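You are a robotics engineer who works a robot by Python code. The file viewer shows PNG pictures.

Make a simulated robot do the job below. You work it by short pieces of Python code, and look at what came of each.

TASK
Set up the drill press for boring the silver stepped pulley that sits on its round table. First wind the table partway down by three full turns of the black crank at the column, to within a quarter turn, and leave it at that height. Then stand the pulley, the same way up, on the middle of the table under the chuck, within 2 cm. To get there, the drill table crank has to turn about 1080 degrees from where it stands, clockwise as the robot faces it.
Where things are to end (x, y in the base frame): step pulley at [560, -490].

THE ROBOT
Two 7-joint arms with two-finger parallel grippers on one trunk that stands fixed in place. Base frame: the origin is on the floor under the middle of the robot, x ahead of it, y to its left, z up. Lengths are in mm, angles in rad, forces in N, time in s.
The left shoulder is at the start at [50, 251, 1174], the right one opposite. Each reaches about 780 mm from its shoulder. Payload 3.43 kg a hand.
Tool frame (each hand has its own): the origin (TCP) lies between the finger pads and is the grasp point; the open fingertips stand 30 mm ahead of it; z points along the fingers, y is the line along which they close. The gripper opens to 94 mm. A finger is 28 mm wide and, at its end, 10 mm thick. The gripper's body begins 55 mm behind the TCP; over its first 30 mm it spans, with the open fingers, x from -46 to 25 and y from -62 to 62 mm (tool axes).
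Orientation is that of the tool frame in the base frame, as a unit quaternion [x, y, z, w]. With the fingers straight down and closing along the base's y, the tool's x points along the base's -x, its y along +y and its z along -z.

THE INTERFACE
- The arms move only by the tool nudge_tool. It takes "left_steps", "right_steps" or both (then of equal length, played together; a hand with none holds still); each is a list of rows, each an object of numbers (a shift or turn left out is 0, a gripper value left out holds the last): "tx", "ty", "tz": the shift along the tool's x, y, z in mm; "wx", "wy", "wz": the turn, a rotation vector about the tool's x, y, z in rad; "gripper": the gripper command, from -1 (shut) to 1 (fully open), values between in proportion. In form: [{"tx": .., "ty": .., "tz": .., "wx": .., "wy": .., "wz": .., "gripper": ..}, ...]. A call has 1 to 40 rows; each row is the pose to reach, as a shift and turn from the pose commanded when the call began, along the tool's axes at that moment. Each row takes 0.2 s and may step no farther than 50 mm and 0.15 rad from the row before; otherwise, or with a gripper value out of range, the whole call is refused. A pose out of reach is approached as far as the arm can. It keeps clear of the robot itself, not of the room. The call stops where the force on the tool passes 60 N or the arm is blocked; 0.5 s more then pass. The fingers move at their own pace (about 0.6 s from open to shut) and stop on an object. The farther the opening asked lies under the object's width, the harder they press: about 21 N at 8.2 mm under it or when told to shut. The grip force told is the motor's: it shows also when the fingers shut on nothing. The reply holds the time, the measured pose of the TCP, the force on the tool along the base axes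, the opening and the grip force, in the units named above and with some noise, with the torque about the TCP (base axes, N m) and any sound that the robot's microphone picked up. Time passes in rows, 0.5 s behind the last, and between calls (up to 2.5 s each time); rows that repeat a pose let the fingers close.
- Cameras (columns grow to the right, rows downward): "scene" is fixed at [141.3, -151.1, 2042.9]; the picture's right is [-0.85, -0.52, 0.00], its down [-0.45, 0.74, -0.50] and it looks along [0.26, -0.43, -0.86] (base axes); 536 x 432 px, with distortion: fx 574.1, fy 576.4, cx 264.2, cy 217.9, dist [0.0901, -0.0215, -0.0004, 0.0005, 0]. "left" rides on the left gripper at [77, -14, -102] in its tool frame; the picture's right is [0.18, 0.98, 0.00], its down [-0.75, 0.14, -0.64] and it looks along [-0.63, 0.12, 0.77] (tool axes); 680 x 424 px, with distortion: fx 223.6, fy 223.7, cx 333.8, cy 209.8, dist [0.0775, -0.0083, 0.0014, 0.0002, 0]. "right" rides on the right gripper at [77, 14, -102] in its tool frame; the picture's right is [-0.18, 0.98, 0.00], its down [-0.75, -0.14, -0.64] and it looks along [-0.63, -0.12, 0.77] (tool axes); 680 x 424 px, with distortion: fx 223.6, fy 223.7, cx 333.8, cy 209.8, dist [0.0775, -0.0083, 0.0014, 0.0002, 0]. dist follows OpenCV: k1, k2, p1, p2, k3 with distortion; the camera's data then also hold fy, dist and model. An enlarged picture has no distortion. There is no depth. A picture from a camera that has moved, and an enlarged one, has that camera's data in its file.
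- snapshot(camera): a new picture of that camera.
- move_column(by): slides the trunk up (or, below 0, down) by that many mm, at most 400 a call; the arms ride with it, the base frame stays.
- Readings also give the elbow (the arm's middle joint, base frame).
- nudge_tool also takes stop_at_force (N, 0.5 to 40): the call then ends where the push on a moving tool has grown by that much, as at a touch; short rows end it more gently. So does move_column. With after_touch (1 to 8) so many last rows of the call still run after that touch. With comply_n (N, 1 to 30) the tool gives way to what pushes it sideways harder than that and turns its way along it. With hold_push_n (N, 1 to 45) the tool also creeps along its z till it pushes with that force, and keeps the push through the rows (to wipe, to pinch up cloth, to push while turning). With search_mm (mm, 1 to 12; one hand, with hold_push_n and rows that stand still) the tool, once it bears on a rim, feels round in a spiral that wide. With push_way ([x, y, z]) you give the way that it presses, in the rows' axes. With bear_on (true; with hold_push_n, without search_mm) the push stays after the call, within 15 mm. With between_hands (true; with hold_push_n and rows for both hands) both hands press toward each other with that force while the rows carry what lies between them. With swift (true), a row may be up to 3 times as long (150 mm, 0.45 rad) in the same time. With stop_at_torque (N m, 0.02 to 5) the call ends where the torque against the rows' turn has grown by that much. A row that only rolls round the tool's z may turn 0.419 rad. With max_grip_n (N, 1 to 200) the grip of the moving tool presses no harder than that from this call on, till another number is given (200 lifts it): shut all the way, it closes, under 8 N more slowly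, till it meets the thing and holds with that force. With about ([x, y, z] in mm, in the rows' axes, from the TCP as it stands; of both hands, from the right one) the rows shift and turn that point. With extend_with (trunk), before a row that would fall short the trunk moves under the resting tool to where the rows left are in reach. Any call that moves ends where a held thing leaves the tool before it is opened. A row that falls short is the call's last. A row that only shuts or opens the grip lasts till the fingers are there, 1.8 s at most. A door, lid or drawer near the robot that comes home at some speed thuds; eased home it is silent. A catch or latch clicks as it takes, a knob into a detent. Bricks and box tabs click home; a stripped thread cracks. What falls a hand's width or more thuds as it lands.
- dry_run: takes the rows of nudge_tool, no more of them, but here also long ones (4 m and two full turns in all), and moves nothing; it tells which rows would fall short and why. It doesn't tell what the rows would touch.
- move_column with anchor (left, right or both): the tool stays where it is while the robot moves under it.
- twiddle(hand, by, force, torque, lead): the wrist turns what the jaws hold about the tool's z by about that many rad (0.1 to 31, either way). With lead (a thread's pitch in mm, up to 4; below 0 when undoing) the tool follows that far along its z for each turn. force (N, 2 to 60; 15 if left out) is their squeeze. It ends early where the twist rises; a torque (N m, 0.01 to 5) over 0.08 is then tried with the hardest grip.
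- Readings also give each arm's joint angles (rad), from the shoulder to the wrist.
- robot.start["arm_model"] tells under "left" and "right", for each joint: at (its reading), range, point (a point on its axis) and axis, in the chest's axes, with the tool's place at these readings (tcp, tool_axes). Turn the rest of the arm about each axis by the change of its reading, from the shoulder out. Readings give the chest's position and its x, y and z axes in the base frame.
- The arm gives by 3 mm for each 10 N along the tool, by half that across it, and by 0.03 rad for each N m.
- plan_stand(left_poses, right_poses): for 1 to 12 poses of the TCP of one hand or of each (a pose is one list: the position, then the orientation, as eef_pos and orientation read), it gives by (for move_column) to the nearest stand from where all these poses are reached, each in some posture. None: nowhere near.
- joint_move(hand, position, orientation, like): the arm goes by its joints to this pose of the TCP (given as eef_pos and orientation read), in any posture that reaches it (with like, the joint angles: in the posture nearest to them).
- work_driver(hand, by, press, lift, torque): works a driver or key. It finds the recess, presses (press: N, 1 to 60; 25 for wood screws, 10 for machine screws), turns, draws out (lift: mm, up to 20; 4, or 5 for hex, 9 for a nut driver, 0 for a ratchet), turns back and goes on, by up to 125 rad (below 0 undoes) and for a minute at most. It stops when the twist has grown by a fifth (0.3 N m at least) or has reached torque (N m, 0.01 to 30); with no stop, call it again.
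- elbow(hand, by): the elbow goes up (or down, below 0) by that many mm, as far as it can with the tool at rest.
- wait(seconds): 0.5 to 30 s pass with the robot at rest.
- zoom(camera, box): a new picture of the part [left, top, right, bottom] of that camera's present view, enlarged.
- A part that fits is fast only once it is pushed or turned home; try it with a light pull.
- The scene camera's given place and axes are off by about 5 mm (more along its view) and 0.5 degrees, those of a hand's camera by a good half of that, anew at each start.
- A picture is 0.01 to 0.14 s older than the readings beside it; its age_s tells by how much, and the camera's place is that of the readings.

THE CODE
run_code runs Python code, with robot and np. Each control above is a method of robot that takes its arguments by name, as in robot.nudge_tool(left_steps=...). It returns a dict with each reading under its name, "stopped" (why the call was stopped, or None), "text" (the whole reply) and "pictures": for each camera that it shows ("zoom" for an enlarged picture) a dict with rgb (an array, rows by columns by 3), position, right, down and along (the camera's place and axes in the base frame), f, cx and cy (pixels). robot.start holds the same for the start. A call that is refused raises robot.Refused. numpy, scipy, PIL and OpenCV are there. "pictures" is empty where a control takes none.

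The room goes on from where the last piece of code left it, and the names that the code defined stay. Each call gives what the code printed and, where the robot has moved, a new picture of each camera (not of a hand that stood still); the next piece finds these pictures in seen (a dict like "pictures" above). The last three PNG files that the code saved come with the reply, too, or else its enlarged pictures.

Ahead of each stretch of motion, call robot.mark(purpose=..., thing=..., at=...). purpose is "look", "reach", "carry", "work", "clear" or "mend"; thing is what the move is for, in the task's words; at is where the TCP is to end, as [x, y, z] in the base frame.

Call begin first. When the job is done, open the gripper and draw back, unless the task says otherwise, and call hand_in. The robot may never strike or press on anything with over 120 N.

Request:
begin()

```text
The code runs in /workdir/runs/start0.
t: 0.0
left_eef_pos: [276.7, -32.8, 1366.1]
left_orientation: [0.001, 1.0, 0.0, 0.0]
left_force: [-0.3, 0.6, 0.4]
left_torque: [0.01, 0.02, -0.01]
left_width: 93.8
left_grip_force: 0.1
left_joint angles: [2.539, -0.061, -1.457, 1.045, -0.679, 2.011, -1.765]
left_elbow: [211.9, 209.7, 1422.0]
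right_eef_pos: [253.6, -314.6, 1365.8]
right_orientation: [0.0, 1.0, 0.0, 0.0]
right_force: [-0.5, -0.1, -1.1]
right_torque: [0.01, -0.01, -0.01]
right_width: 93.9
right_grip_force: 0.1
right_joint angles: [0.18, 2.499, 0.518, 1.599, -0.487, 2.011, -2.667]
right_elbow: [25.3, -421.9, 1416.2]
trunk travel left (down, up): [-390.0, 42.0]
chest position: [0.2, -0.8, 1174.3]
chest axes: [[1.0, 0.0002, 0.0], [-0.0002, 1.0, 0.0], [0.0, 0.0, 1.0]]
at 0 s; pictures: scene, right, left
```

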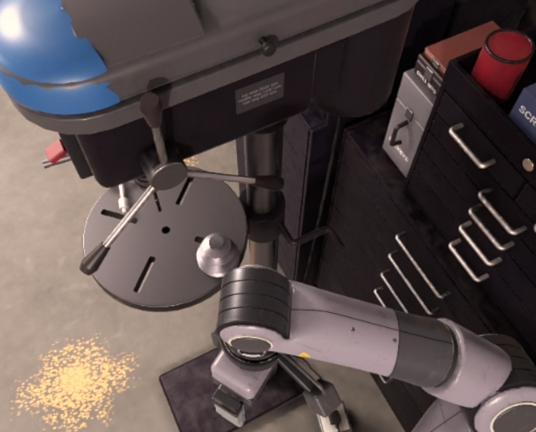

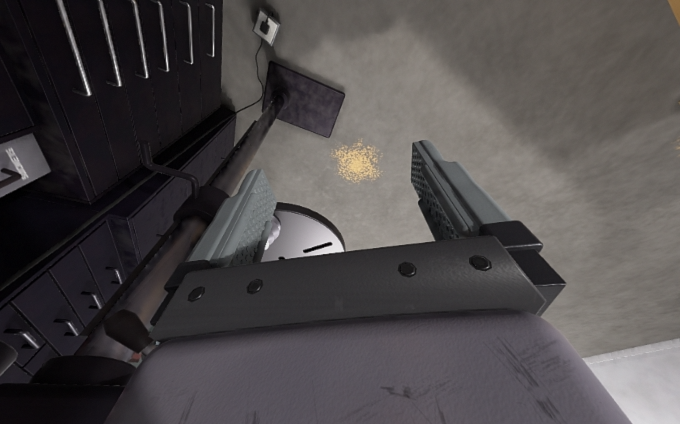

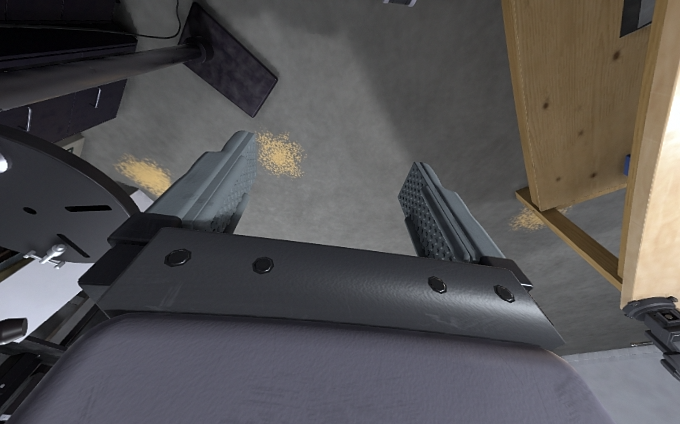

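```python
import json
from PIL import Image
print(robot.start.keys())
print(robot.start['arm_model'])
for k,v in robot.start['pictures'].items():
    print(k,{a:(b if a!='rgb' else b.shape) for a,b in v.items()})
r=robot.zoom(camera='scene',box=[230,180,370,290])
z1=r['pictures']['zoom'];print({a:(b if a!='rgb' else b.shape) for a,b in z1.items()})
r=robot.zoom(camera='scene',box=[70,150,270,320])
z2=r['pictures']['zoom']
r=robot.zoom(camera='right',box=[120,120,280,240])
z3=r['pictures']['zoom']
```

```text
dict_keys(['stopped', 'text', 't', 'left_eef_pos', 'left_orientation', 'left_force', 'left_torque', 'left_width', 'left_grip_force', 'left_joint angles', 'left_elbow', 'right_eef_pos', 'right_orientation', 'right_force', 'right_torque', 'right_width', 'right_grip_force', 'right_joint angles', 'right_elbow', 'trunk travel left (down, up)', 'chest position', 'chest axes', 'pictures', 'arm_model'])
{'left': {'at': [2.5391, -0.06056, -1.4577, 1.04458, -0.67963, 2.00992, -1.76453], 'range': [[-1.15192, 2.96706], [-0.40143, 2.56563], [-2.56563, 2.56563], [0.03491, 2.51327], [-2.86234, 2.86234], [-2.00713, 2.00713], [-3.00197, 3.00197]], 'point': [[50.0, 186.7, 0.0], [50.0, 251.1, 0.0], [100.5, 245.7, 73.4], [215.8, 213.3, 245.0], [242.9, 140.4, 298.3], [277.1, -33.5, 381.7], [277.1, -33.5, 326.7]], 'axis': [[0.0, -1.0, 0.0], [-0.8239, 0.0, 0.5667], [-0.5657, 0.0605, -0.8224], [0.8148, -0.1126, -0.5687], [-0.1743, 0.888, -0.4256], [0.9813, 0.1926, 0.0001], [-0.0002, 0.0004, 1.0]], 'slides': [False, False, False, False, False, False, False], 'tcp': [277.1, -33.6, 191.7], 'tool_axes': [[-1.0, 0.0, -0.0002], [0.0, 1.0, -0.0004], [0.0002, -0.0004, -1.0]]}, 'right': {'at': [0.17925, 2.49879, 0.51836, 1.5982, -0.48712, 2.00992, -2.66756], 'range': [[-1.15192, 2.96706], [-0.40143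, 2.56563], [-2.56563, 2.56563], [0.03491, 2.51327], [-2.86234, 2.86234], [-2.00713, 2.00713], [-3.00197, 3.00197]], 'point': [[50.0, -186.7, 0.0], [50.0, -251.1, 0.0], [37.3, -304.7, 70.3], [23.6, -421.6, 243.3], [95.4, -395.3, 298.5], [253.1, -314.4, 381.8], [253.1, -314.4, 326.8]], 'axis': [[0.0, -1.0, 0.0], [-0.984, 0.0, -0.1783], [-0.1427, -0.5994, 0.7876], [-0.5804, 0.6953, 0.4239], [0.8053, 0.4129, 0.4254], [-0.4564, 0.8898, 0.0003], [0.0001, 0.0004, -1.0]], 'slides': [False, False, False, False, False, False, False], 'tcp': [253.1, -314.4, 191.8], 'tool_axes': [[-1.0, 0.0, -0.0001], [0.0, 1.0, 0.0004], [0.0001, 0.0004, -1.0]]}}
scene {'position': array([ 141.3, -151.1, 2042.9]), 'right': array([-0.8532, -0.5217,  0.    ]), 'down': array([-0.4505,  0.7368, -0.5042]), 'along': array([ 0.263 , -0.4301, -0.8636]), 'f': 574.1, 'cx': 264.2, 'cy': 217.9, 'fy': 576.4, 'dist': array([ 0.0901, -0.0215, -0.0004,  0.0005,  0.    ]), 'model': 'radial', 'age_s': 0.053, 'rgb': (432, 536, 3)}
right {'position': array([ 176.6, -299.9, 1466.8]), 'right': array([0.1826, 0.9831, 0.0012]), 'down': array([ 0.754 , -0.1409,  0.6416]), 'along': array([ 0.631 , -0.1163, -0.767 ]), 'f': 223.6, 'cx': 333.8, 'cy': 209.8, 'fy': 223.7, 'dist': array([ 0.0775, -0.0083,  0.0014,  0.0002,  0.    ]), 'model': 'radial', 'age_s': 0.037, 'rgb': (424, 680, 3)}
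left {'position': array([ 200. ,  -49.1, 1467.4]), 'right': array([-1.843e-01,  9.829e-01, -9.000e-04]), 'down': array([0.7532, 0.1418, 0.6423]), 'along': array([ 0.6314,  0.1177, -0.7665]), 'f': 223.6, 'cx': 333.8, 'cy': 209.8, 'fy': 223.7, 'dist': array([ 0.0775, -0.0083,  0.0014,  0.0002,  0.    ]), 'model': 'radial', 'age_s': 0.036, 'rgb': (424, 680, 3)}
{'position': array([ 141.3, -151.1, 2042.9]), 'right': array([-0.8532, -0.5217,  0.    ]), 'down': array([-0.4505,  0.7368, -0.5042]), 'along': array([ 0.263 , -0.4301, -0.8636]), 'f': 2203.4, 'cx': 131.1, 'cy': 151.5, 'age_s': 0.053, 'rgb': (434, 536, 3)}
at 0 s; pictures: 002_zoom.png, 003_zoom.png, 004_zoom.png
```

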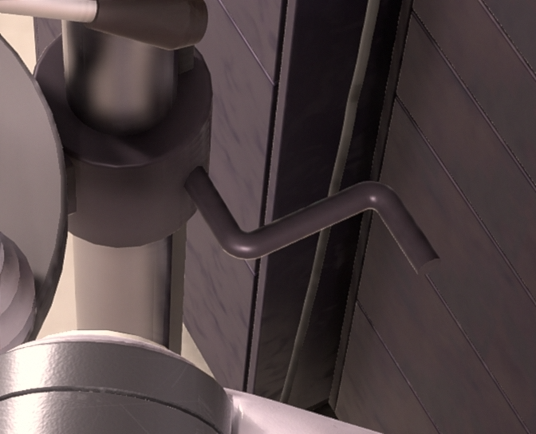

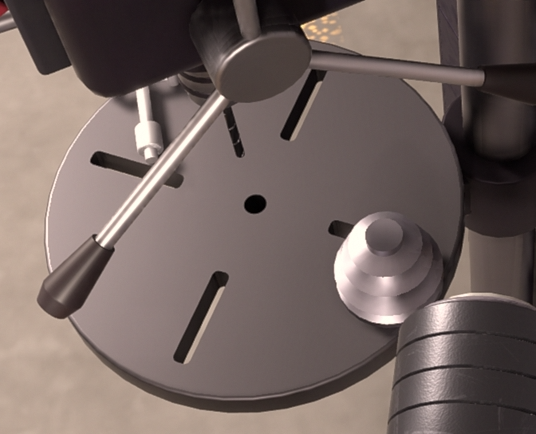

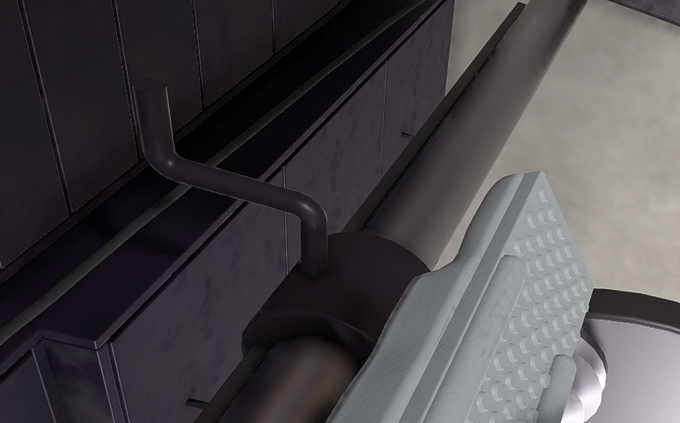

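```python
import cv2
from scipy.spatial.transform import Rotation as Rot
def ray(c,u,v):
    fy=c.get('fy',c['f'])
    if 'dist' in c and c['dist'] is not None:
        K=np.array([[c['f'],0,c['cx']],[0,fy,c['cy']],[0,0,1.]])
        x,y=cv2.undistortPoints(np.array([[[u,v]]],float),K,np.array(c['dist'],float))[0,0]
    else:
        x,y=(u-c['cx'])/c['f'],(v-c['cy'])/fy
    d=np.array(c['along'])+x*np.array(c['right'])+y*np.array(c['down'])
    return np.array(c['position'],float),d/np.linalg.norm(d)
def proj(c,P):
    P=np.atleast_2d(P).astype(float)-c['position']
    Q=np.stack([P@c['right'],P@c['down'],P@c['along']],1)
    fy=c.get('fy',c['f'])
    K=np.array([[c['f'],0,c['cx']],[0,fy,c['cy']],[0,0,1.]])
    d=np.array(c['dist'],float) if 'dist' in c else np.zeros(5)
    return cv2.projectPoints(Q,np.zeros(3),np.zeros(3),K,d)[0][:,0]
def tri(*obs):
    A=np.zeros((3,3));b=np.zeros(3);rs=[]
    for c,u,v in obs:
        o,d=ray(c,u,v);M=np.eye(3)-np.outer(d,d);A+=M;b+=M@o;rs.append((o,M))
    P=np.linalg.solve(A,b)
    return P.round(1),[round(float(np.linalg.norm(M@(P-o))),1) for o,M in rs]
def onz(c,u,v,z):
    o,d=ray(c,u,v);return (o+d*(z-o[2])/d[2]).round(1)
print('root',tri((z1,194,178),(z3,314,270)))
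print('bend1',tri((z1,240,250),(z3,314,209)))
print('bend2',tri((z1,380,190),(z3,160,165)))
print('end',tri((z1,428,265),(z3,149,85)))
for z in (1000,1050,1100,1150): print(z,onz(z2,255,204,z),onz(z2,383,236,z+50))
r=robot.zoom(camera='left',box=[0,110,180,300])
z4=r['pictures']['zoom']
r=robot.zoom(camera='right',box=[240,185,360,275])
z5=r['pictures']['zoom']
r=robot.zoom(camera='scene',box=[170,215,265,291])
z6=r['pictures']['zoom']
```

```text
root (array([ 397. , -626.1, 1093.5]), [1.5, 1.5])
bend1 (array([ 357.6, -601.9, 1095.2]), [2.3, 2.3])
bend2 (array([ 317.3, -667.5, 1093.6]), [3.7, 3.7])
end (array([ 278.1, -645.2, 1090.2]), [3.4, 3.4])
1000 [ 618.1 -539.3 1000. ] [ 495.6 -549.  1050. ]
1050 [ 595.3 -520.7 1050. ] [ 477.7 -529.  1100. ]
1100 [ 572.4 -502.1 1100. ] [ 459.9 -508.9 1150. ]
1150 [ 549.5 -483.5 1150. ] [ 442.1 -488.9 1200. ]
at 0 s; pictures: 005_zoom.png, 006_zoom.png, 007_zoom.png
```

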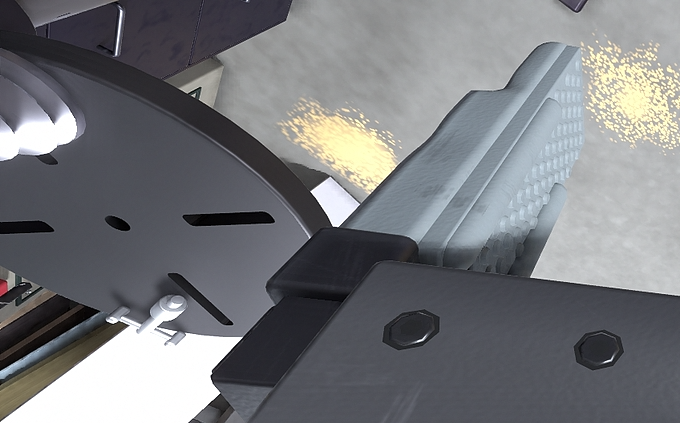

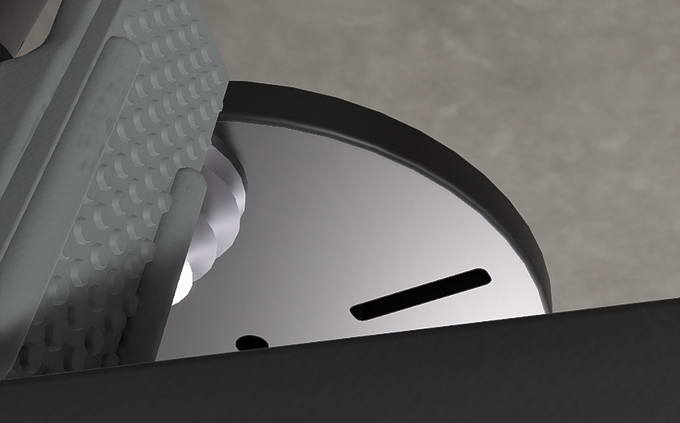

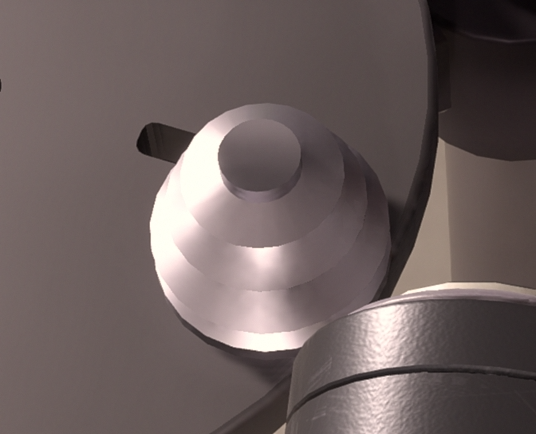

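```python
print('centre',tri((z2,255,204),(z4,117,222),(z5,252,344)))
print(tri((z2,255,204),(z4,117,222)),tri((z2,255,204),(z5,252,344)),tri((z4,117,222),(z5,252,344)))
print('slot in',tri((z2,221,272),(z4,185,220),(z5,353,314)))
print('slot out',tri((z2,180,362),(z4,272,217),(z5,490,274)))
print('key end',tri((z2,151,157),(z4,176,301)))
r=robot.zoom(camera='right',box=[0,180,240,424])
z7=r['pictures']['zoom']
r=robot.zoom(camera='scene',box=[0,0,400,320])
z8=r['pictures']['zoom']
r=robot.zoom(camera='scene',box=[260,100,536,330])
z9=r['pictures']['zoom']
def save(c,name,g=0.6):
    a=c['rgb'].astype(float)/255
    Image.fromarray((a**g*255).astype(np.uint8)).save(name)
save(z7,'a.png');save(z8,'b.png');save(z9,'c.png')
```

```text
centre (array([ 539.4, -479.9, 1164.9]), [3.8, 2.7, 2.2])
(array([ 538.6, -478.1, 1168. ]), [3.0, 3.0]) (array([ 546.4, -482.7, 1156.3]), [1.5, 1.5]) (array([ 534.2, -478. , 1167.8]), [1.0, 1.0])
slot in (array([ 527.7, -427.9, 1164.9]), [5.0, 3.0, 2.7])
slot out (array([ 512.4, -363. , 1164.6]), [4.5, 2.5, 2.5])
key end (array([ 616.9, -467.8, 1177. ]), [3.3, 3.3])
at 0 s; pictures: a.png, b.png, c.png
```

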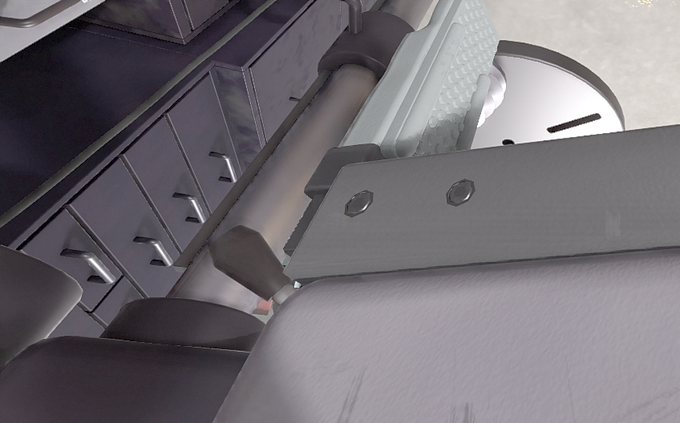

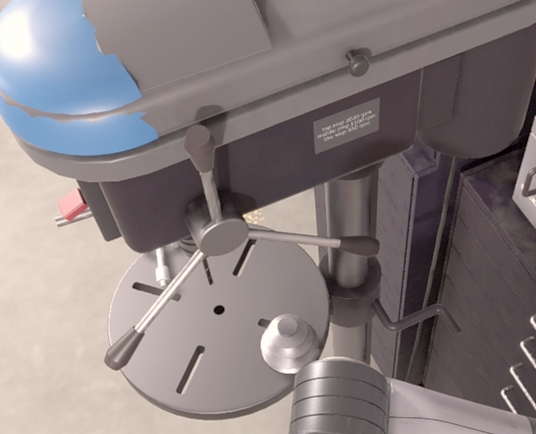

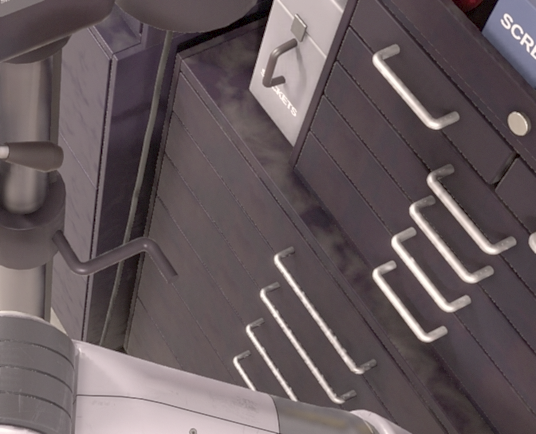

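```python
def Z(cam,box,name=None,g=0.6):
    c=robot.zoom(camera=cam,box=box)['pictures']['zoom']; c['cam']=cam
    if name: save(c,name,g)
    return c
b1=Z('scene',[0,280,240,432],'a.png')
b2=Z('right',[240,50,400,190],'b.png')
b3=Z('left',[100,0,320,200],'c.png')
```

```text
at 0 s; pictures: a.png, b.png, c.png
```

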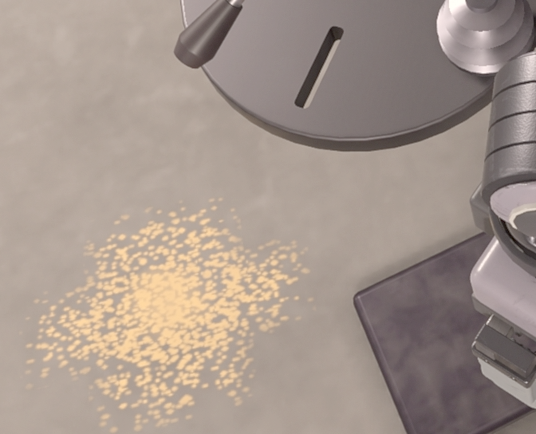

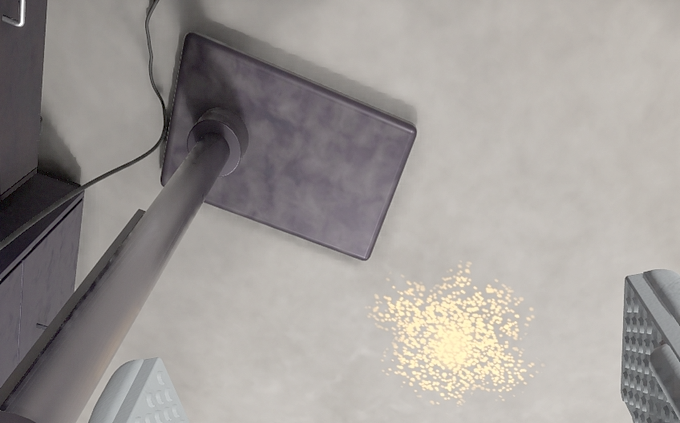

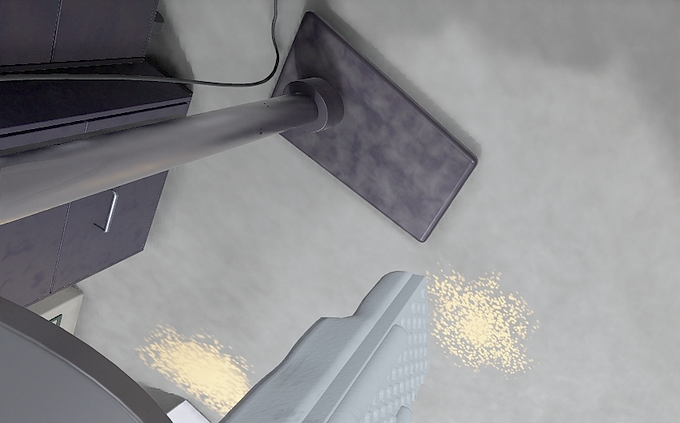

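```python
print(onz(b1,160,305,0),onz(b2,450,345,0),onz(b3,480,325,0))
def rect(c,x0,x1,y0,y1,z,s):
    xs=np.arange(x0,x1,s);ys=np.arange(y1,y0,-s)
    X,Y=np.meshgrid(xs,ys)
    uv=proj(c,np.stack([X.ravel(),Y.ravel(),np.full(X.size,z)],1)).astype(np.float32)
    return cv2.remap(c['rgb'],uv[:,0].reshape(X.shape),uv[:,1].reshape(X.shape),cv2.INTER_LINEAR)
p=onz(b2,450,345,0)
ims=[rect(c,p[0]-300,p[0]+300,p[1]-300,p[1]+300,0,1.5) for c in (b1,b2,b3)]
Image.fromarray(np.hstack(ims)).save('a.png')
ims2=[rect(c,350,750,-680,-280,1160,1) for c in (z2,z5,z4)]
Image.fromarray(np.hstack(ims2)).save('b.png')
print(tri((b1,357,298),(b2,366,257),(b3,422,239)))
print(tri((b2,414,130),(b3,476,160)),tri((b2,188,36),(b3,307,13)))
```

```text
[ 991.6 -256.6    0. ] [ 993.6 -288.1   -0. ] [ 989.4 -290.1   -0. ]
(array([ 692.9, -416.7,  150.1]), [11.3, 8.7, 2.8])
(array([ 501.8, -300. ,   87.6]), [0.4, 0.4]) (array([ 288.9, -640.8,  120.5]), [0.7, 0.7])
at 0 s; pictures: a.png, b.png
```

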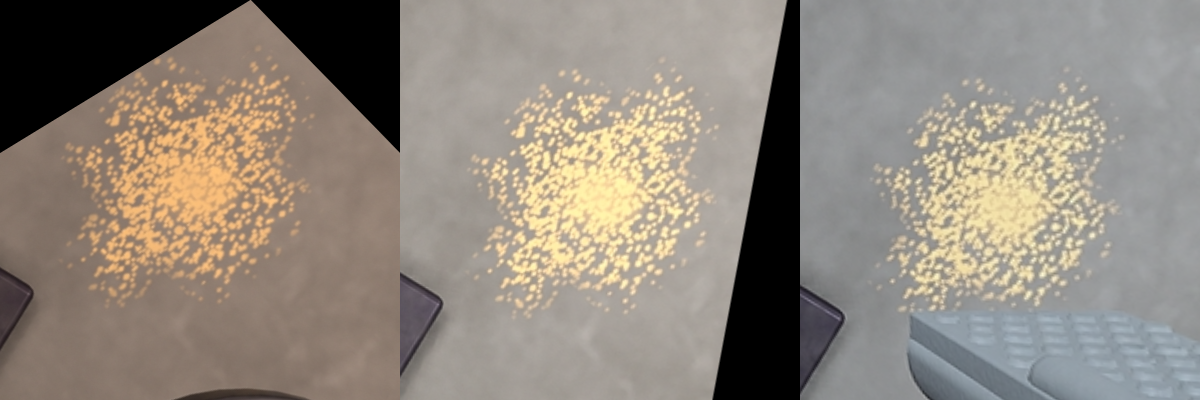

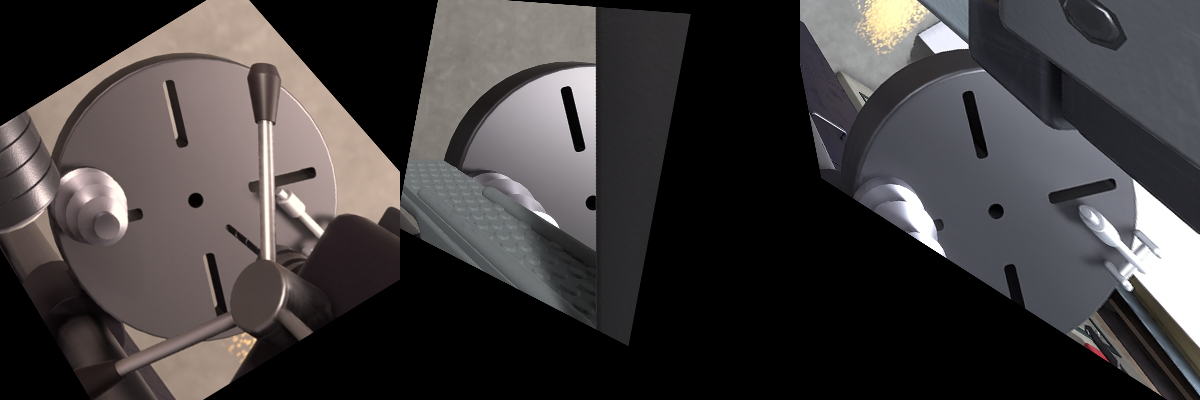

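```python
c1=Z('right',[0,0,240,200],'a.png',0.5)
c2=Z('scene',[350,200,480,330],'b.png',0.5)
c3=Z('scene',[220,150,350,255],'c.png',0.5)
```

```text
at 0 s; pictures: a.png, b.png, c.png
```

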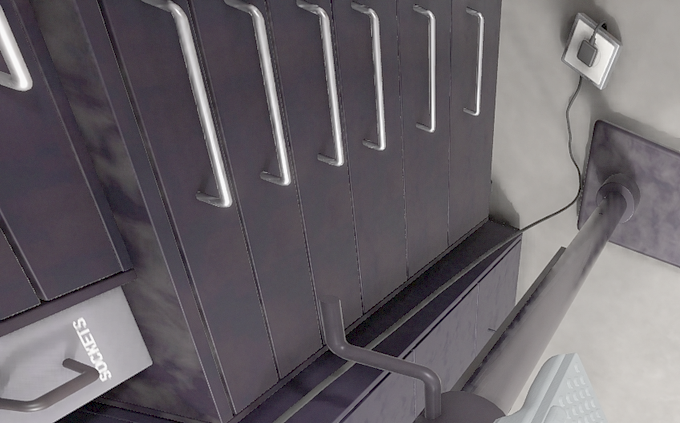

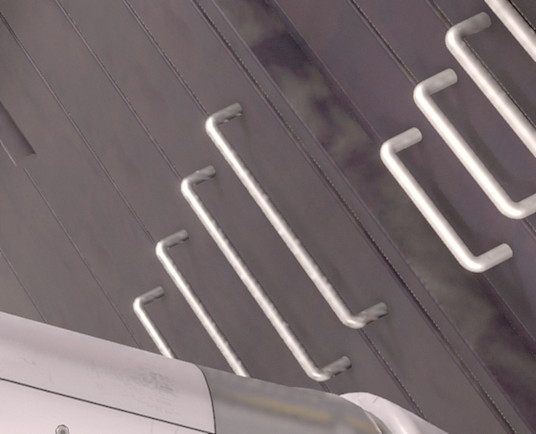

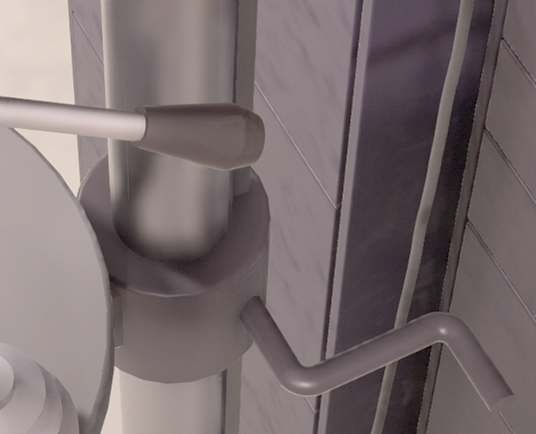

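```python
from scipy.optimize import least_squares
for c,n in ((z1,'scene'),(z2,'scene'),(z3,'right'),(z4,'left'),(z5,'right'),(z6,'scene'),(z7,'right'),(z8,'scene'),(z9,'scene')): c['cam']=n
# sawdust matches
def feat(im): 
    a=im.astype(np.float32); return a[...,0]-a[...,2]
F=[feat(i) for i in ims]
pts={}
for k,(u,v) in enumerate([(120,260),(270,120),(260,250),(130,150)]):
    T=F[1][v-28:v+28,u-28:u+28]; ob=[]
    for c,f in zip((b1,b2,b3),F):
        S=cv2.matchTemplate(f[v-58:v+58,u-58:u+58],T,cv2.TM_CCOEFF_NORMED)
        S=cv2.resize(S,None,fx=5,fy=5,interpolation=cv2.INTER_CUBIC)
        j,i=np.unravel_index(S.argmax(),S.shape); du=(i-2)/5-30;dv=(j-2)/5-30
        P=[p[0]-300+1.5*(u+du),p[1]+300-1.5*(v+dv),0]
        ob.append((c,*proj(c,P)[0])); print(k,c['cam'],du,dv,S.max().round(2))
    pts['dust%d'%k]=ob
pts.update({
'hole':[(z2,255,204),(z4,117,222),(z5,252,344)],
'slotin':[(z2,221,272),(z4,185,220),(z5,353,314)],
'slotout':[(z2,180,363),(z4,273,217),(z5,490,274)],
'slot2in':[(z2,181,183),(z4,169,273)],
'slot2out':[(z2,91,157),(z4,231,325)],
'plate':[(b1,357,298),(b2,366,257),(b3,422,239)],
'root':[(z1,193,178),(z3,314,270)],
'bend1':[(z1,243,245),(z3,309,212)],
'bend2':[(z1,376,196),(z3,163,161)],
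'end':[(z1,428,264),(z3,149,85)],
'h1a':[(c2,212,124),(c1,226,201)],
'h2a':[(c2,187,185),(c1,286,180)],
'h3a':[(c2,161,247),(c1,339,162)],
'h4a':[(c2,138,303),(c1,382,147)],
'h1b':[(c2,353,321),(c1,178,11)],
'h2b':[(c2,318,374),(c1,255,11)],
'knob':[(c3,257,137),(z7,222,240)],
})
cams=['scene','right','left']
def corr(c,th):
    i=cams.index(c['cam']);w=th[6*i:6*i+3];t=th[6*i+3:6*i+6]
    R=np.stack([c['right'],c['down'],c['along']],1)
    R2=R@Rot.from_rotvec(w).as_matrix()
    d=dict(c);d['right'],d['down'],d['along']=R2.T;d['position']=c['position']+R@t
    return d
sig=np.array([.006]*3+[4,4,7]+([.0035]*3+[2.3,2.3,4])*2)
def BA(pts,prior=None,th0=None):
    names=list(pts);P0=np.concatenate([tri(*pts[n])[0] for n in names])
    def res(x):
        th=x[:18];P=x[18:].reshape(-1,3);out=list(th/sig);cache={}
        for n,Q in zip(names,P):
            for c,u,v in pts[n]:
                if id(c) not in cache: cache[id(c)]=corr(c,th)
                out+=list((proj(cache[id(c)],Q)[0]-[u,v])/(5 if n=='knob' else 1.5))
            if n.startswith('dust'): out.append(Q[2]-1)
        if prior: out+=list(prior(dict(zip(names,P))))
        return np.array(out)
    s=least_squares(res,np.r_[np.zeros(18),P0],x_scale=np.r_[sig,np.ones(len(P0))*3],loss='soft_l1',f_scale=2)
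    C=np.sqrt(np.diag(np.linalg.inv(s.jac.T@s.jac)))
    print('cost',s.cost,'th/sig',(s.x[:18]/sig).round(1))
    for i,n in enumerate(names): print(n,s.x[18+3*i:21+3*i].round(1),C[18+3*i:21+3*i].round(1))
    return s.x[:18],dict(zip(names,s.x[18:].reshape(-1,3)))
th,PP=BA(pts)
```

```text
0 scene -6.399999999999999 -11.399999999999999 0.97
0 right 0.0 0.0 1.0
0 left 2.799999999999997 10.399999999999999 0.99
1 scene -4.600000000000001 -11.399999999999999 0.94
1 right 0.0 0.0 1.0
1 left 4.600000000000001 9.799999999999997 0.97
2 scene -5.600000000000001 -10.8 0.96
2 right 0.0 0.0 1.0
2 left 4.600000000000001 10.600000000000001 0.99
3 scene -5.399999999999999 -11.600000000000001 0.97
3 right 0.0 0.0 1.0
3 left 3.3999999999999986 9.600000000000001 0.99
cost 9.228394492892246 th/sig [ 1.6  0.1 -0.2 -0.1  0.2  1.  -0.4 -0.4  0.7 -0.8 -0.2 -1.3  0.5  1.6
 -0.2  0.6  0.5  0.9]
dust0 [ 873.9 -381.1    1. ] [5.2 5.2 1. ]
dust1 [ 1.1006e+03 -1.7100e+02  1.0000e+00] [5.8 5.4 1. ]
dust2 [ 1.0851e+03 -3.6660e+02  1.0000e+00] [5.7 5.5 1. ]
dust3 [ 889.7 -215.8    1. ] [5.2 5.2 1. ]
hole [ 553.9 -492.3 1150.9] [4.3 3.4 4.2]
slotin [ 541.3 -438.4 1151.3] [4.1 3.1 4.1]
slotout [ 524.8 -370.4 1151.8] [3.9 2.8 4. ]
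slot2in [ 606.1 -478.1 1153.9] [4.7 3.6 4.5]
slot2out [ 676.1 -462.9 1150. ] [5.2 3.6 4.6]
plate [ 733.8 -439.1   42.5] [10.2  6.5 26.1]
root [ 407.2 -646.5 1074.8] [3.8 5.2 6.2]
bend1 [ 366.9 -625.  1076.3] [3.6 5.1 6.5]
bend2 [ 322.9 -685.2 1075.8] [3.4 5.8 6.5]
end [ 283.9 -667.6 1069.8] [3.2 5.8 6.9]
h1a [ 213.3 -833.5  921.1] [ 3.4  9.  10.5]
h2a [ 213.4 -835.2  830.3] [ 3.6 10.3 13.7]
h3a [ 213.7 -833.8  731.6] [ 3.8 12.1 18.6]
h4a [ 214.  -836.2  623.8] [ 4.  14.7 25.7]
h1b [  79.9 -751.4  921.3] [ 3.7  7.9 10.3]
h2b [  79.8 -749.2  837.1] [ 3.8  8.9 13.2]
knob [ 363.  -562.5 1356. ] [3.7 4.8 4.7]
at 0 s; pictures: none, as the robot has not moved
```

```python
np.set_printoptions(suppress=True,linewidth=150)
def prior(P):
    o=[(P['hole'][0]-560)/3,(P['hole'][1]+490)/3]
    o+=[(P[n][2]-P['hole'][2])/1.5 for n in ('slotin','slotout','slot2in','slot2out')]
    o+=[(P['h1a'][2]-P['h1b'][2])/1.5,(P['h4a'][0]-P['h1a'][0])/1.5,(P['h4a'][1]-P['h1a'][1])/1.5]
    return o
th,PP=BA(pts,prior)
cb=corr(b2,th)
q=[onz(cb,*uv,45) for uv in ((188,36),(414,130),(366,257))];print(q,np.degrees(np.arctan2(*(q[1]-q[0])[1::-1])),np.degrees(np.arctan2(*(q[2]-q[1])[1::-1])))
yaw=np.radians(-31.5)
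A=np.array([np.cos(yaw),np.sin(yaw),0]);B=np.array([-np.sin(yaw),np.cos(yaw),0]);U=np.array([0,0,1.])
L=np.stack([A,B,U],1)
for n in PP: print(n,(PP[n]@L).round(1))
AM=robot.start['arm_model']['right']
def fk(q,chest=np.array([0.2,-0.8,1174.3])):
    R=np.eye(3);t=np.zeros(3);P=[]
    for i in range(7):
        p_=np.array(AM['point'][i]);a=np.array(AM['axis'][i]);a=a/np.linalg.norm(a)
        P.append(R@p_+t+chest)
        Ri=Rot.from_rotvec(a*(q[i]-AM['at'][i])).as_matrix()
        t=t+R@(p_-Ri@p_);R=R@Ri
    return R@np.array(AM['tcp'])+t+chest,R@np.array(AM['tool_axes']).T,np.array(P)
cmdP=np.array(robot.start['right_eef_pos'],float);cmdR=Rot.from_quat(robot.start['right_orientation']).as_matrix()
def rows(poses):
    out=[]
    for ps in poses:
        P,R=ps[0],ps[1]
        t=cmdR.T@(P-cmdP);w=Rot.from_matrix(cmdR.T@R).as_rotvec()
        d=dict(zip(('tx','ty','tz','wx','wy','wz'),map(float,np.r_[t,w])))
        if len(ps)>2 and ps[2] is not None:d['gripper']=float(ps[2])
        out.append(d)
    return out
def ori(pitch=0,dyaw=0,roll=0):
    R0=np.stack([U,-B,A],1)
    return Rot.from_rotvec(U*np.radians(dyaw)).as_matrix()@Rot.from_rotvec(B*np.radians(pitch)).as_matrix()@R0@Rot.from_rotvec([0,0,np.radians(roll)]).as_matrix()
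lo,hi=np.array(AM['range']).T
def ik(P,R,q0,chest,w=0.3):
    def res(q):
        p_,R_,_=fk(q,chest)
        return np.r_[(p_-P),300*Rot.from_matrix(R_@R.T).as_rotvec(),w*(q-q0),0.2*((2*q-lo-hi)/(hi-lo))**5]
    s=least_squares(res,np.clip(q0,lo+.01,hi-.01),bounds=(lo,hi))
    return s.x,np.linalg.norm(s.fun[:6])
for roll in (0,180):
  ps=[list(L@[590,-338+80*np.cos(a),z+80*np.sin(a)])+list(Rot.from_matrix(ori(0,0,roll)).as_quat()) for z in (1072,980) for a in np.arange(6)*np.pi/3]
  print(roll,robot.plan_stand(right_poses=[[float(x) for x in p_] for p_ in ps]))
```

```text
cost 11.284874540911566 th/sig [ 1.6 -0.1 -0.3 -0.4  0.   0.9 -0.6 -0.1  0.6 -0.5 -0.  -0.9  0.4  1.9 -0.3  0.8  0.8  1.5]
dust0 [ 876.4 -378.9    1. ] [4.6 4.6 1. ]
dust1 [1103.  -168.6    1. ] [5.1 4.8 1. ]
dust2 [1087.7 -364.3    1. ] [5.1 4.8 1. ]
dust3 [ 892.  -213.6    1. ] [4.7 4.6 1. ]
hole [ 557.  -491.9 1149.2] [2.6 2.2 3.4]
slotin [ 544.5 -438.1 1149.2] [2.8 2.2 3.4]
slotout [ 528.  -369.9 1149.5] [2.7 2.  3.4]
slot2in [ 610.6 -479.  1150.1] [3.1 2.5 3.6]
slot2out [ 679.2 -462.  1148.7] [3.4 2.5 3.6]
plate [ 737.1 -437.5   40.2] [ 9.7  5.9 25.9]
root [ 410.1 -647.1 1072.3] [2.9 3.9 5.5]
bend1 [ 369.7 -625.6 1073.7] [2.8 3.9 5.8]
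bend2 [ 325.6 -685.9 1073.3] [2.7 4.5 5.7]
end [ 286.4 -668.4 1067.1] [2.6 4.5 6. ]
h1a [ 215.8 -835.1  917.6] [3.  6.9 8.5]
h2a [ 215.9 -836.6  826.6] [ 3.   8.7 12.4]
h3a [ 216.3 -835.3  727.2] [ 3.2 10.5 17.1]
h4a [ 216.2 -835.1  623.8] [ 3.2  7.1 12.5]
h1b [  81.7 -752.9  917.6] [3.3 6.2 8.4]
h2b [  81.6 -750.5  833.3] [ 3.4  7.4 11.8]
knob [ 365.5 -562.9 1354.6] [3.1 4.1 4.5]
[array([ 294.7, -660.7,   45. ]), array([ 513.7, -300.6,   45. ]), array([ 735.1, -436.7,   45. ])] 58.693522038148686 -31.58006035747886
dust0 [945.3 134.8   1. ]
dust1 [1028.6  432.6    1. ]
dust2 [1117.8  257.7    1. ]
dust3 [872.2 283.9   1. ]
hole [ 732.  -128.4 1149.2]
slotin [ 693.2  -89.  1149.2]
slotout [ 643.4  -39.5 1149.5]
slot2in [ 770.9  -89.4 1150.1]
slot2out [ 820.5  -39.  1148.7]
plate [857.1  12.1  40.2]
root [ 687.8 -337.4 1072.3]
bend1 [ 642.1 -340.2 1073.7]
bend2 [ 636.  -414.7 1073.3]
end [ 593.4 -420.3 1067.1]
h1a [ 620.4 -599.3  917.6]
h2a [ 621.2 -600.5  826.6]
h3a [ 620.8 -599.2  727.2]
h4a [ 620.7 -599.1  623.8]
h1b [ 463.1 -599.2  917.6]
h2b [ 461.7 -597.2  833.3]
knob [ 605.8 -289.  1354.6]
0 {'stopped': None, 'text': 'by: 0.0', 'by': 0.0, 'pictures': {}}
180 {'stopped': None, 'text': 'by: 0.0', 'by': 0.0, 'pictures': {}}
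at 0 s; pictures: scene
```

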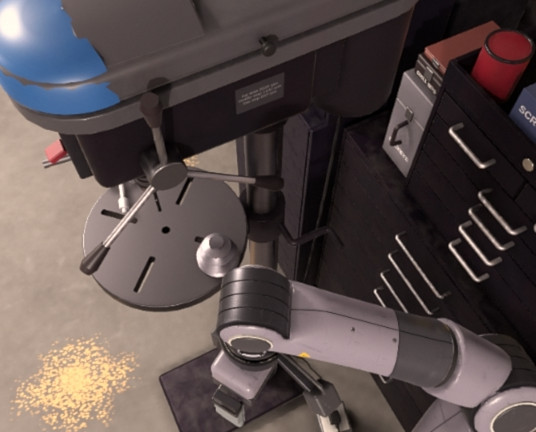

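```python
q0=np.array(robot.start['right_joint angles']);chest=np.array(robot.start['chest position'],float)
def sm(s): return s*s*(3-2*s)
P0=cmdP@L
def approach(n=36,Pe=np.array([525,-419,1071.]),roll0=-211.5):
    ps=[]
    for i in range(1,n+1):
        s=i/n; s=0.5*s+0.5*sm(s)
        P=P0+(Pe-P0)*s
        ps.append((L@P,ori(90*(1-s),0,roll0*(1-s)),1-s*1.0))
    return ps
print(np.abs(ori(90,0,-211.5)-cmdR).max())
ps=approach()
q=q0.copy()
for i,(P,R,g) in enumerate(ps):
    q,e=ik(P,R,q,chest);_,_,J=fk(q,chest)
    if i%3==2: print(i,q.round(2),round(e,1),'elb',(J[3]@L).round(),'wr',(J[5]@L).round(),'cam',((P+R@[77,14,-102])@L).round())
for k in range(37):
    a=k*np.pi/6
    P=L@[590,-338-81*np.cos(a),1072-81*np.sin(a)-30*a/2/np.pi]
    q,e=ik(P,ori(),q,chest);_,_,J=fk(q,chest)
    if k<13 or k>30: print(k,q.round(2),round(e,1),'elb',(J[3]@L).round(),J[3].round())
print(robot.dry_run(right_steps=rows(ps))['text'])
```

```text
2.032817034136914e-16
2 [ 0.22  2.41  0.54  1.69 -0.6   1.97 -2.45] 0.0 elb [ 246. -369. 1401.] wr [ 373. -150. 1540.] cam [ 303. -164. 1446.]
5 [ 0.35  2.37  0.43  1.82 -0.7   1.89 -2.23] 0.0 elb [ 231. -391. 1386.] wr [ 362. -170. 1517.] cam [ 302. -164. 1416.]
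8 [ 0.52  2.32  0.28  1.97 -0.82  1.78 -1.96] 0.0 elb [ 214. -416. 1363.] wr [ 350. -193. 1486.] cam [ 309. -164. 1380.]
11 [ 0.73  2.27  0.08  2.12 -0.99  1.68 -1.65] 0.0 elb [ 196. -442. 1331.] wr [ 338. -220. 1448.] cam [ 325. -168. 1343.]
14 [ 1.01  2.24 -0.21  2.28 -1.18  1.56 -1.32] 0.0 elb [ 175. -464. 1288.] wr [ 327. -248. 1403.] cam [ 349. -179. 1311.]
17 [ 1.33  2.27 -0.56  2.41 -1.42  1.44 -0.99] 0.0 elb [ 150. -480. 1234.] wr [ 318. -277. 1353.] cam [ 375. -199. 1285.]
20 [ 1.67  2.34 -0.96  2.51 -1.69  1.32 -0.71] 0.0 elb [ 127. -483. 1167.] wr [ 313. -307. 1299.] cam [ 398. -232. 1265.]
23 [ 2.29  2.41 -1.44  2.51 -1.98  1.41 -0.62] 5.5 elb [ 150. -453. 1040.] wr [ 316. -340. 1246.] cam [ 413. -273. 1247.]
26 [ 2.12  2.57 -1.57  2.49 -2.15  0.99 -0.28] 11.6 elb [  94. -447. 1050.] wr [ 324. -357. 1199.] cam [ 419. -319. 1225.]
29 [ 1.59  2.57 -1.69  2.39 -2.86  0.4   0.81] 18.7 elb [  64. -466. 1168.] wr [ 339. -379. 1147.] cam [ 422. -364. 1200.]
32 [ 1.8   2.57 -1.83  2.26 -2.86  0.29  0.88] 28.2 elb [  70. -462. 1115.] wr [ 353. -405. 1116.] cam [ 422. -404. 1172.]
35 [ 1.92  2.57 -1.91  2.14 -2.86  0.16  0.97] 36.3 elb [  78. -457. 1086.] wr [ 365. -428. 1091.] cam [ 423. -433. 1148.]
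0 [ 2.19  2.52 -2.03  2.05 -2.78  0.22  0.73] 0.0 elb [ 115. -444. 1033.] [-134. -439. 1033.]
1 [ 2.28  2.57 -2.15  2.   -2.86  0.17  0.71] 6.6 elb [ 117. -431. 1010.] [-126. -428. 1010.]
2 [ 2.34  2.57 -2.24  1.98 -2.86  0.17  0.65] 25.7 elb [ 126. -424.  997.] [-114. -427.  997.]
3 [ 2.41  2.57 -2.32  2.02 -2.86  0.23  0.6 ] 42.8 elb [ 136. -417.  986.] [-102. -426.  986.]
4 [ 2.47  2.57 -2.36  2.11 -2.86  0.37  0.57] 53.5 elb [ 147. -410.  976.] [ -89. -426.  976.]
5 [ 2.55  2.57 -2.36  2.22 -2.86  0.53  0.56] 53.8 elb [ 159. -402.  966.] [ -74. -426.  966.]
6 [ 2.62  2.57 -2.35  2.32 -2.86  0.69  0.54] 42.6 elb [ 174. -393.  957.] [ -57. -426.  957.]
7 [ 2.69  2.57 -2.31  2.37 -2.86  0.79  0.52] 22.5 elb [ 185. -387.  952.] [ -44. -426.  952.]
8 [ 2.67  2.56 -2.24  2.38 -2.86  0.79  0.54] 0.0 elb [ 183. -391.  956.] [ -48. -430.  956.]
9 [ 2.49  2.5  -2.07  2.31 -2.73  0.67  0.57] 0.0 elb [ 163. -420.  987.] [ -80. -444.  987.]
10 [ 2.35  2.51 -1.98  2.2  -2.63  0.5   0.54] 0.0 elb [ 139. -433. 1007.] [-108. -442. 1007.]
11 [ 2.28  2.55 -2.01  2.1  -2.59  0.32  0.49] 0.0 elb [ 121. -434. 1014.] [-123. -434. 1014.]
12 [ 2.25  2.57 -2.11  2.01 -2.83  0.17  0.7 ] 0.0 elb [ 113. -433. 1015.] [-130. -428. 1015.]
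31 [ 2.38  2.41 -2.54  2.3  -0.48 -0.69 -1.79] 0.0 elb [ 167. -436. 1008.] [ -86. -459. 1008.]
32 [ 2.19  2.34 -2.33  2.31 -0.39 -0.66 -1.7 ] 0.0 elb [ 161. -459. 1049.] [-103. -475. 1049.]
33 [ 2.05  2.37 -2.17  2.25 -0.38 -0.53 -1.61] 0.0 elb [ 142. -467. 1073.] [-123. -472. 1073.]
34 [ 2.03  2.42 -2.13  2.14 -0.47 -0.36 -1.51] 0.0 elb [ 125. -464. 1071.] [-136. -461. 1071.]
35 [ 2.13  2.5  -2.19  2.01 -0.63 -0.21 -1.44] 0.0 elb [ 115. -449. 1042.] [-137. -443. 1042.]
36 [ 2.25  2.57 -2.28  1.89 -1.19 -0.12 -0.99] 0.0 elb [ 113. -431. 1012.] [-129. -427. 1012.]
right hand would fall short: row 23, 24, 25, 27, 28, 29, 30, 31, 32, 33, 34, 35, 36 (row 23: joint 4 at its end (1 is at the shoulder); short by 14.0 mm and 0.14 rad; another posture of the arm reaches the last pose; with extend_with the robot looks for a place from which the rows are in reach)
at 0 s; pictures: scene
```

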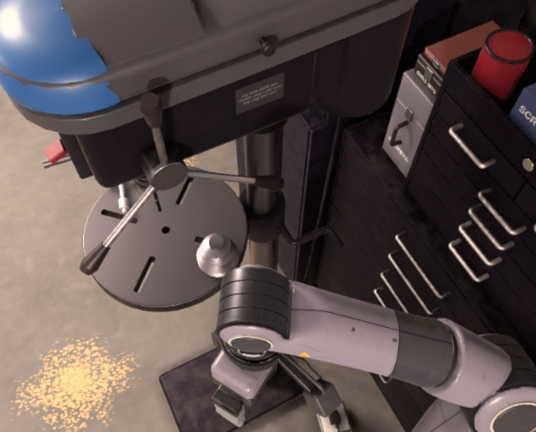

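```python
def ik2(P,R,q0,chest,w=0.5):
    def res(q):
        p_,R_,_=fk(q,chest)
        return np.r_[(p_-P),300*Rot.from_matrix(R_@R.T).as_rotvec(),w*(q-q0),0.6*((2*q-lo-hi)/(hi-lo))**3]
    s=least_squares(res,np.clip(q0,lo+.01,hi-.01),bounds=(lo,hi),max_nfev=25)
    return s.x,np.linalg.norm(s.fun[:6])
import time
t0=time.time()
for dz in (-200,-300,-380):
  for pitch in (0,20):
    ch=chest+[0,0,dz];q=q0.copy();em=0
    Pe=np.array([540,-419,1071.])
    for s in np.linspace(0,1,9)[1:]:
        q,e=ik2(L@(P0+(Pe-P0)*s),ori(90*(1-s)+pitch*s,0,-211.5*(1-s)),q,chest+[0,0,dz*s]);em=max(em,e)
    qa=q.copy();Q=[];E=[];el=[]
    for k in range(17):
        a=k*np.pi/4
        P=L@[590,-338-81*np.cos(a),1072-81*np.sin(a)-45*a/2/np.pi]
        q,e=ik2(P,ori(pitch),q,ch);Q.append(q);E.append(e);el.append(fk(q,ch)[2][3]@L)
    Q=np.array(Q);el=np.array(el)
    print(dz,pitch,'app',round(em,1),qa.round(2),'err',round(max(E),1));print('   ',Q.min(0).round(2),Q.max(0).round(2),el.min(0).round(),el.max(0).round())
print(time.time()-t0)
```

```text
-200 0 app 0.0 [ 2.16  2.36 -1.33  2.18 -2.01  0.83  0.32] err 0.0
    [ 2.02  1.92 -2.24  2.06 -2.86  0.48  0.4 ] [ 2.72  2.45 -1.26  2.45 -2.12  1.12  1.07] [ 138. -480.  768.] [ 259. -401.  937.]
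-200 20 app 0.0 [ 1.8   2.25 -1.02  2.05 -1.75  1.12  0.33] err 0.0
    [ 1.67  1.78 -1.61  1.92 -2.46  0.79  0.35] [ 1.85  2.27 -0.83  2.37 -1.83  1.42  1.04] [ 153. -486.  929.] [ 288. -464.  980.]
-300 0 app 0.0 [ 1.84  2.15 -0.9   2.   -1.87  0.97  0.37] err 0.0
    [ 1.8   1.66 -1.6   1.88 -2.64  0.72  0.38] [ 2.11  2.23 -0.83  2.38 -1.95  1.33  1.02] [ 176. -484.  792.] [ 318. -450.  882.]
-300 20 app 0.0 [ 1.42  2.12 -0.52  1.8  -1.62  1.27  0.31] err 0.0
    [ 1.29  1.38 -1.14  1.67 -2.2   1.04  0.28] [ 1.98  2.12 -0.38  2.24 -1.69  1.81  0.88] [ 191. -486.  861.] [ 378. -404.  924.]
-380 0 app 0.0 [ 1.48  2.01 -0.43  1.78 -1.8   1.11  0.33] err 0.0
    [ 1.31  1.29 -1.2   1.66 -2.41  0.87  0.22] [ 1.94  2.06 -0.38  2.24 -1.87  1.61  0.91] [ 208. -484.  763.] [ 395. -385.  838.]
-380 20 app 0.0 [ 0.99  2.09 -0.03  1.52 -1.56  1.38  0.24] err 0.0
    [ 0.39  1.94 -0.65  1.36 -1.92  1.12  0.21] [ 1.32  2.19  0.41  2.05 -1.57  1.36  0.83] [ 208. -481.  840.] [ 264. -418.  966.]
4.841800928115845
at 0 s; pictures: none, as the robot has not moved
```

```python
Pe=np.array([535,-419,1071.])
robot.mark(purpose='reach',thing='drill table crank',at=[float(x) for x in L@Pe])
r=robot.move_column(by=-320);print(r['text'])
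chest=np.array(r['chest position'],float)
cmdP=np.array(r['right_eef_pos'],float);P0=cmdP@L
ps=approach(36,Pe)
q=np.array(r['right_joint angles'])
for i,(P,R,g) in enumerate(ps):
    q,e=ik2(P,R,q,chest);_,_,J=fk(q,chest)
    if i%4==3: print(i,q.round(2),round(e,1),'elb',(J[3]@L).round(),'wr',(J[5]@L).round(),'cam',((P+R@[77,14,-102])@L).round())
print(max(np.linalg.norm(Rot.from_matrix(a[1].T@b[1]).as_rotvec()) for a,b in zip(ps,ps[1:])))
print(robot.dry_run(right_steps=rows(ps))['text'])
```

```text
t: 4.3
left_eef_pos: [276.8, -33.1, 1045.4]
left_orientation: [0.001, 1.0, -0.001, 0.0]
left_force: [0.4, -0.4, 0.3]
left_torque: [0.01, 0.02, 0.0]
left_width: 93.8
left_grip_force: 0.2
left_joint angles: [2.541, -0.063, -1.459, 1.038, -0.679, 2.012, -1.768]
left_elbow: [214.8, 213.7, 1095.7]
right_eef_pos: [253.3, -314.9, 1045.8]
right_orientation: [0.0, 1.0, 0.0, 0.0]
right_force: [-0.1, 0.3, -0.5]
right_torque: [-0.01, -0.01, -0.01]
right_width: 93.9
right_grip_force: 0.0
right_joint angles: [0.178, 2.503, 0.517, 1.593, -0.485, 2.012, -2.67]
right_elbow: [23.1, -420.9, 1095.9]
trunk travel left (down, up): [-70.0, 362.0]
chest position: [-0.4, 0.0, 853.3]
chest axes: [[1.0, 0.0, 0.0], [0.0, 1.0, 0.0], [0.0, 0.0, 1.0]]
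3 [ 0.23  2.43  0.54  1.63 -0.62  2.01 -2.42] 0.0 elb [ 240. -365. 1084.] wr [ 370. -157. 1236.] cam [ 303. -165. 1140.]
7 [ 0.32  2.37  0.51  1.68 -0.78  1.97 -2.1 ] 0.0 elb [ 233. -387. 1067.] wr [ 356. -185. 1233.] cam [ 307. -164. 1128.]
11 [ 0.49  2.34  0.37  1.74 -0.94  1.87 -1.77] 0.0 elb [ 210. -410. 1049.] wr [ 341. -220. 1223.] cam [ 328. -168. 1118.]
15 [ 0.69  2.29  0.22  1.82 -1.12  1.75 -1.36] 0.0 elb [ 194. -435. 1020.] wr [ 328. -258. 1205.] cam [ 362. -184. 1119.]
19 [ 0.91  2.22  0.05  1.9  -1.31  1.62 -0.93] 0.0 elb [ 186. -458.  980.] wr [ 320. -297. 1179.] cam [ 397. -220. 1134.]
23 [ 1.17  2.15 -0.17  1.95 -1.51  1.49 -0.52] 0.0 elb [ 186. -475.  934.] wr [ 319. -335. 1149.] cam [ 420. -273. 1152.]
27 [ 1.45  2.1  -0.42  1.98 -1.68  1.34 -0.15] 0.0 elb [ 191. -484.  889.] wr [ 325. -370. 1118.] cam [ 429. -335. 1162.]
31 [ 1.69  2.08 -0.65  1.98 -1.8   1.19  0.14] 0.0 elb [ 197. -486.  853.] wr [ 335. -398. 1091.] cam [ 431. -392. 1158.]
35 [ 1.86  2.08 -0.82  1.96 -1.87  1.07  0.34] 0.0 elb [ 201. -484.  829.] wr [ 345. -419. 1071.] cam [ 433. -433. 1148.]
0.13919406777517768
right hand would fall short: row 29 (row 29: joint 6, 7 at its end (1 is at the shoulder); short by 7.0 mm and 3.892 rad; another posture of the arm reaches the last pose; with extend_with the robot looks for a place from which the rows are in reach)
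at 4 s; pictures: scene, right, left
```

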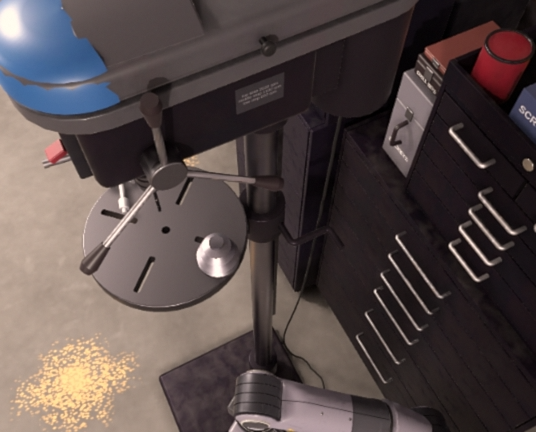

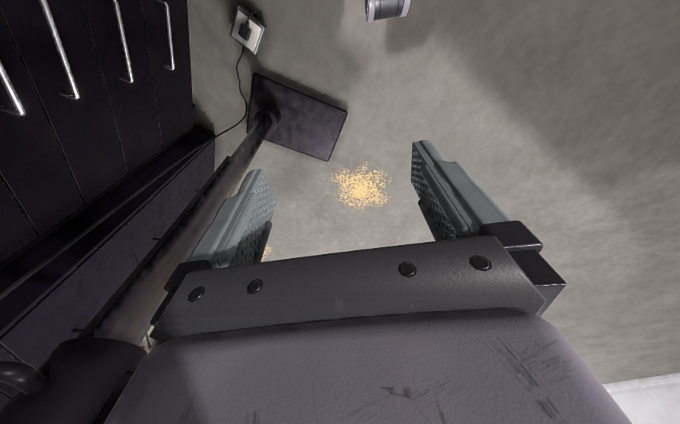

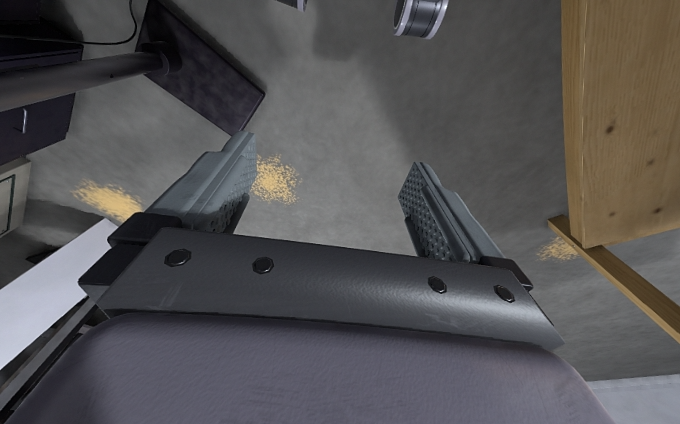

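```python
def rows(poses):
    out=[];wp=np.zeros(3)
    for ps in poses:
        P,R=ps[0],ps[1]
        t=cmdR.T@(P-cmdP);w=Rot.from_matrix(cmdR.T@R).as_rotvec()
        n=np.linalg.norm(w)
        if n>1:
            w2=w*(1-2*np.pi/n)
            if np.linalg.norm(w2-wp)<np.linalg.norm(w-wp): w=w2
        wp=w
        d=dict(zip(('tx','ty','tz','wx','wy','wz'),map(float,np.r_[t,w])))
        if len(ps)>2 and ps[2] is not None:d['gripper']=float(ps[2])
        out.append(d)
    return out
ps=approach(40,Pe)
rw=rows(ps);W=np.array([[d['wx'],d['wy'],d['wz']] for d in rw]);print(np.linalg.norm(np.diff(W,axis=0),axis=1).max())
print(robot.dry_run(right_steps=rw)['text'])
ref_tab=Z('scene',[70,160,270,320],'a.png');ref_cr=Z('scene',[235,195,355,292],'b.png');d1=Z('right',[0,320,160,420],'c.png',0.45)
print(proj(corr(d1,th),[PP['root'],PP['bend1']]))
```

```text
0.13211947577386637
every row is in reach
[[187.32789092 263.15987194]
 [ 94.6823641  209.36223409]]
at 4 s; pictures: scene, a.png, b.png, c.png
```

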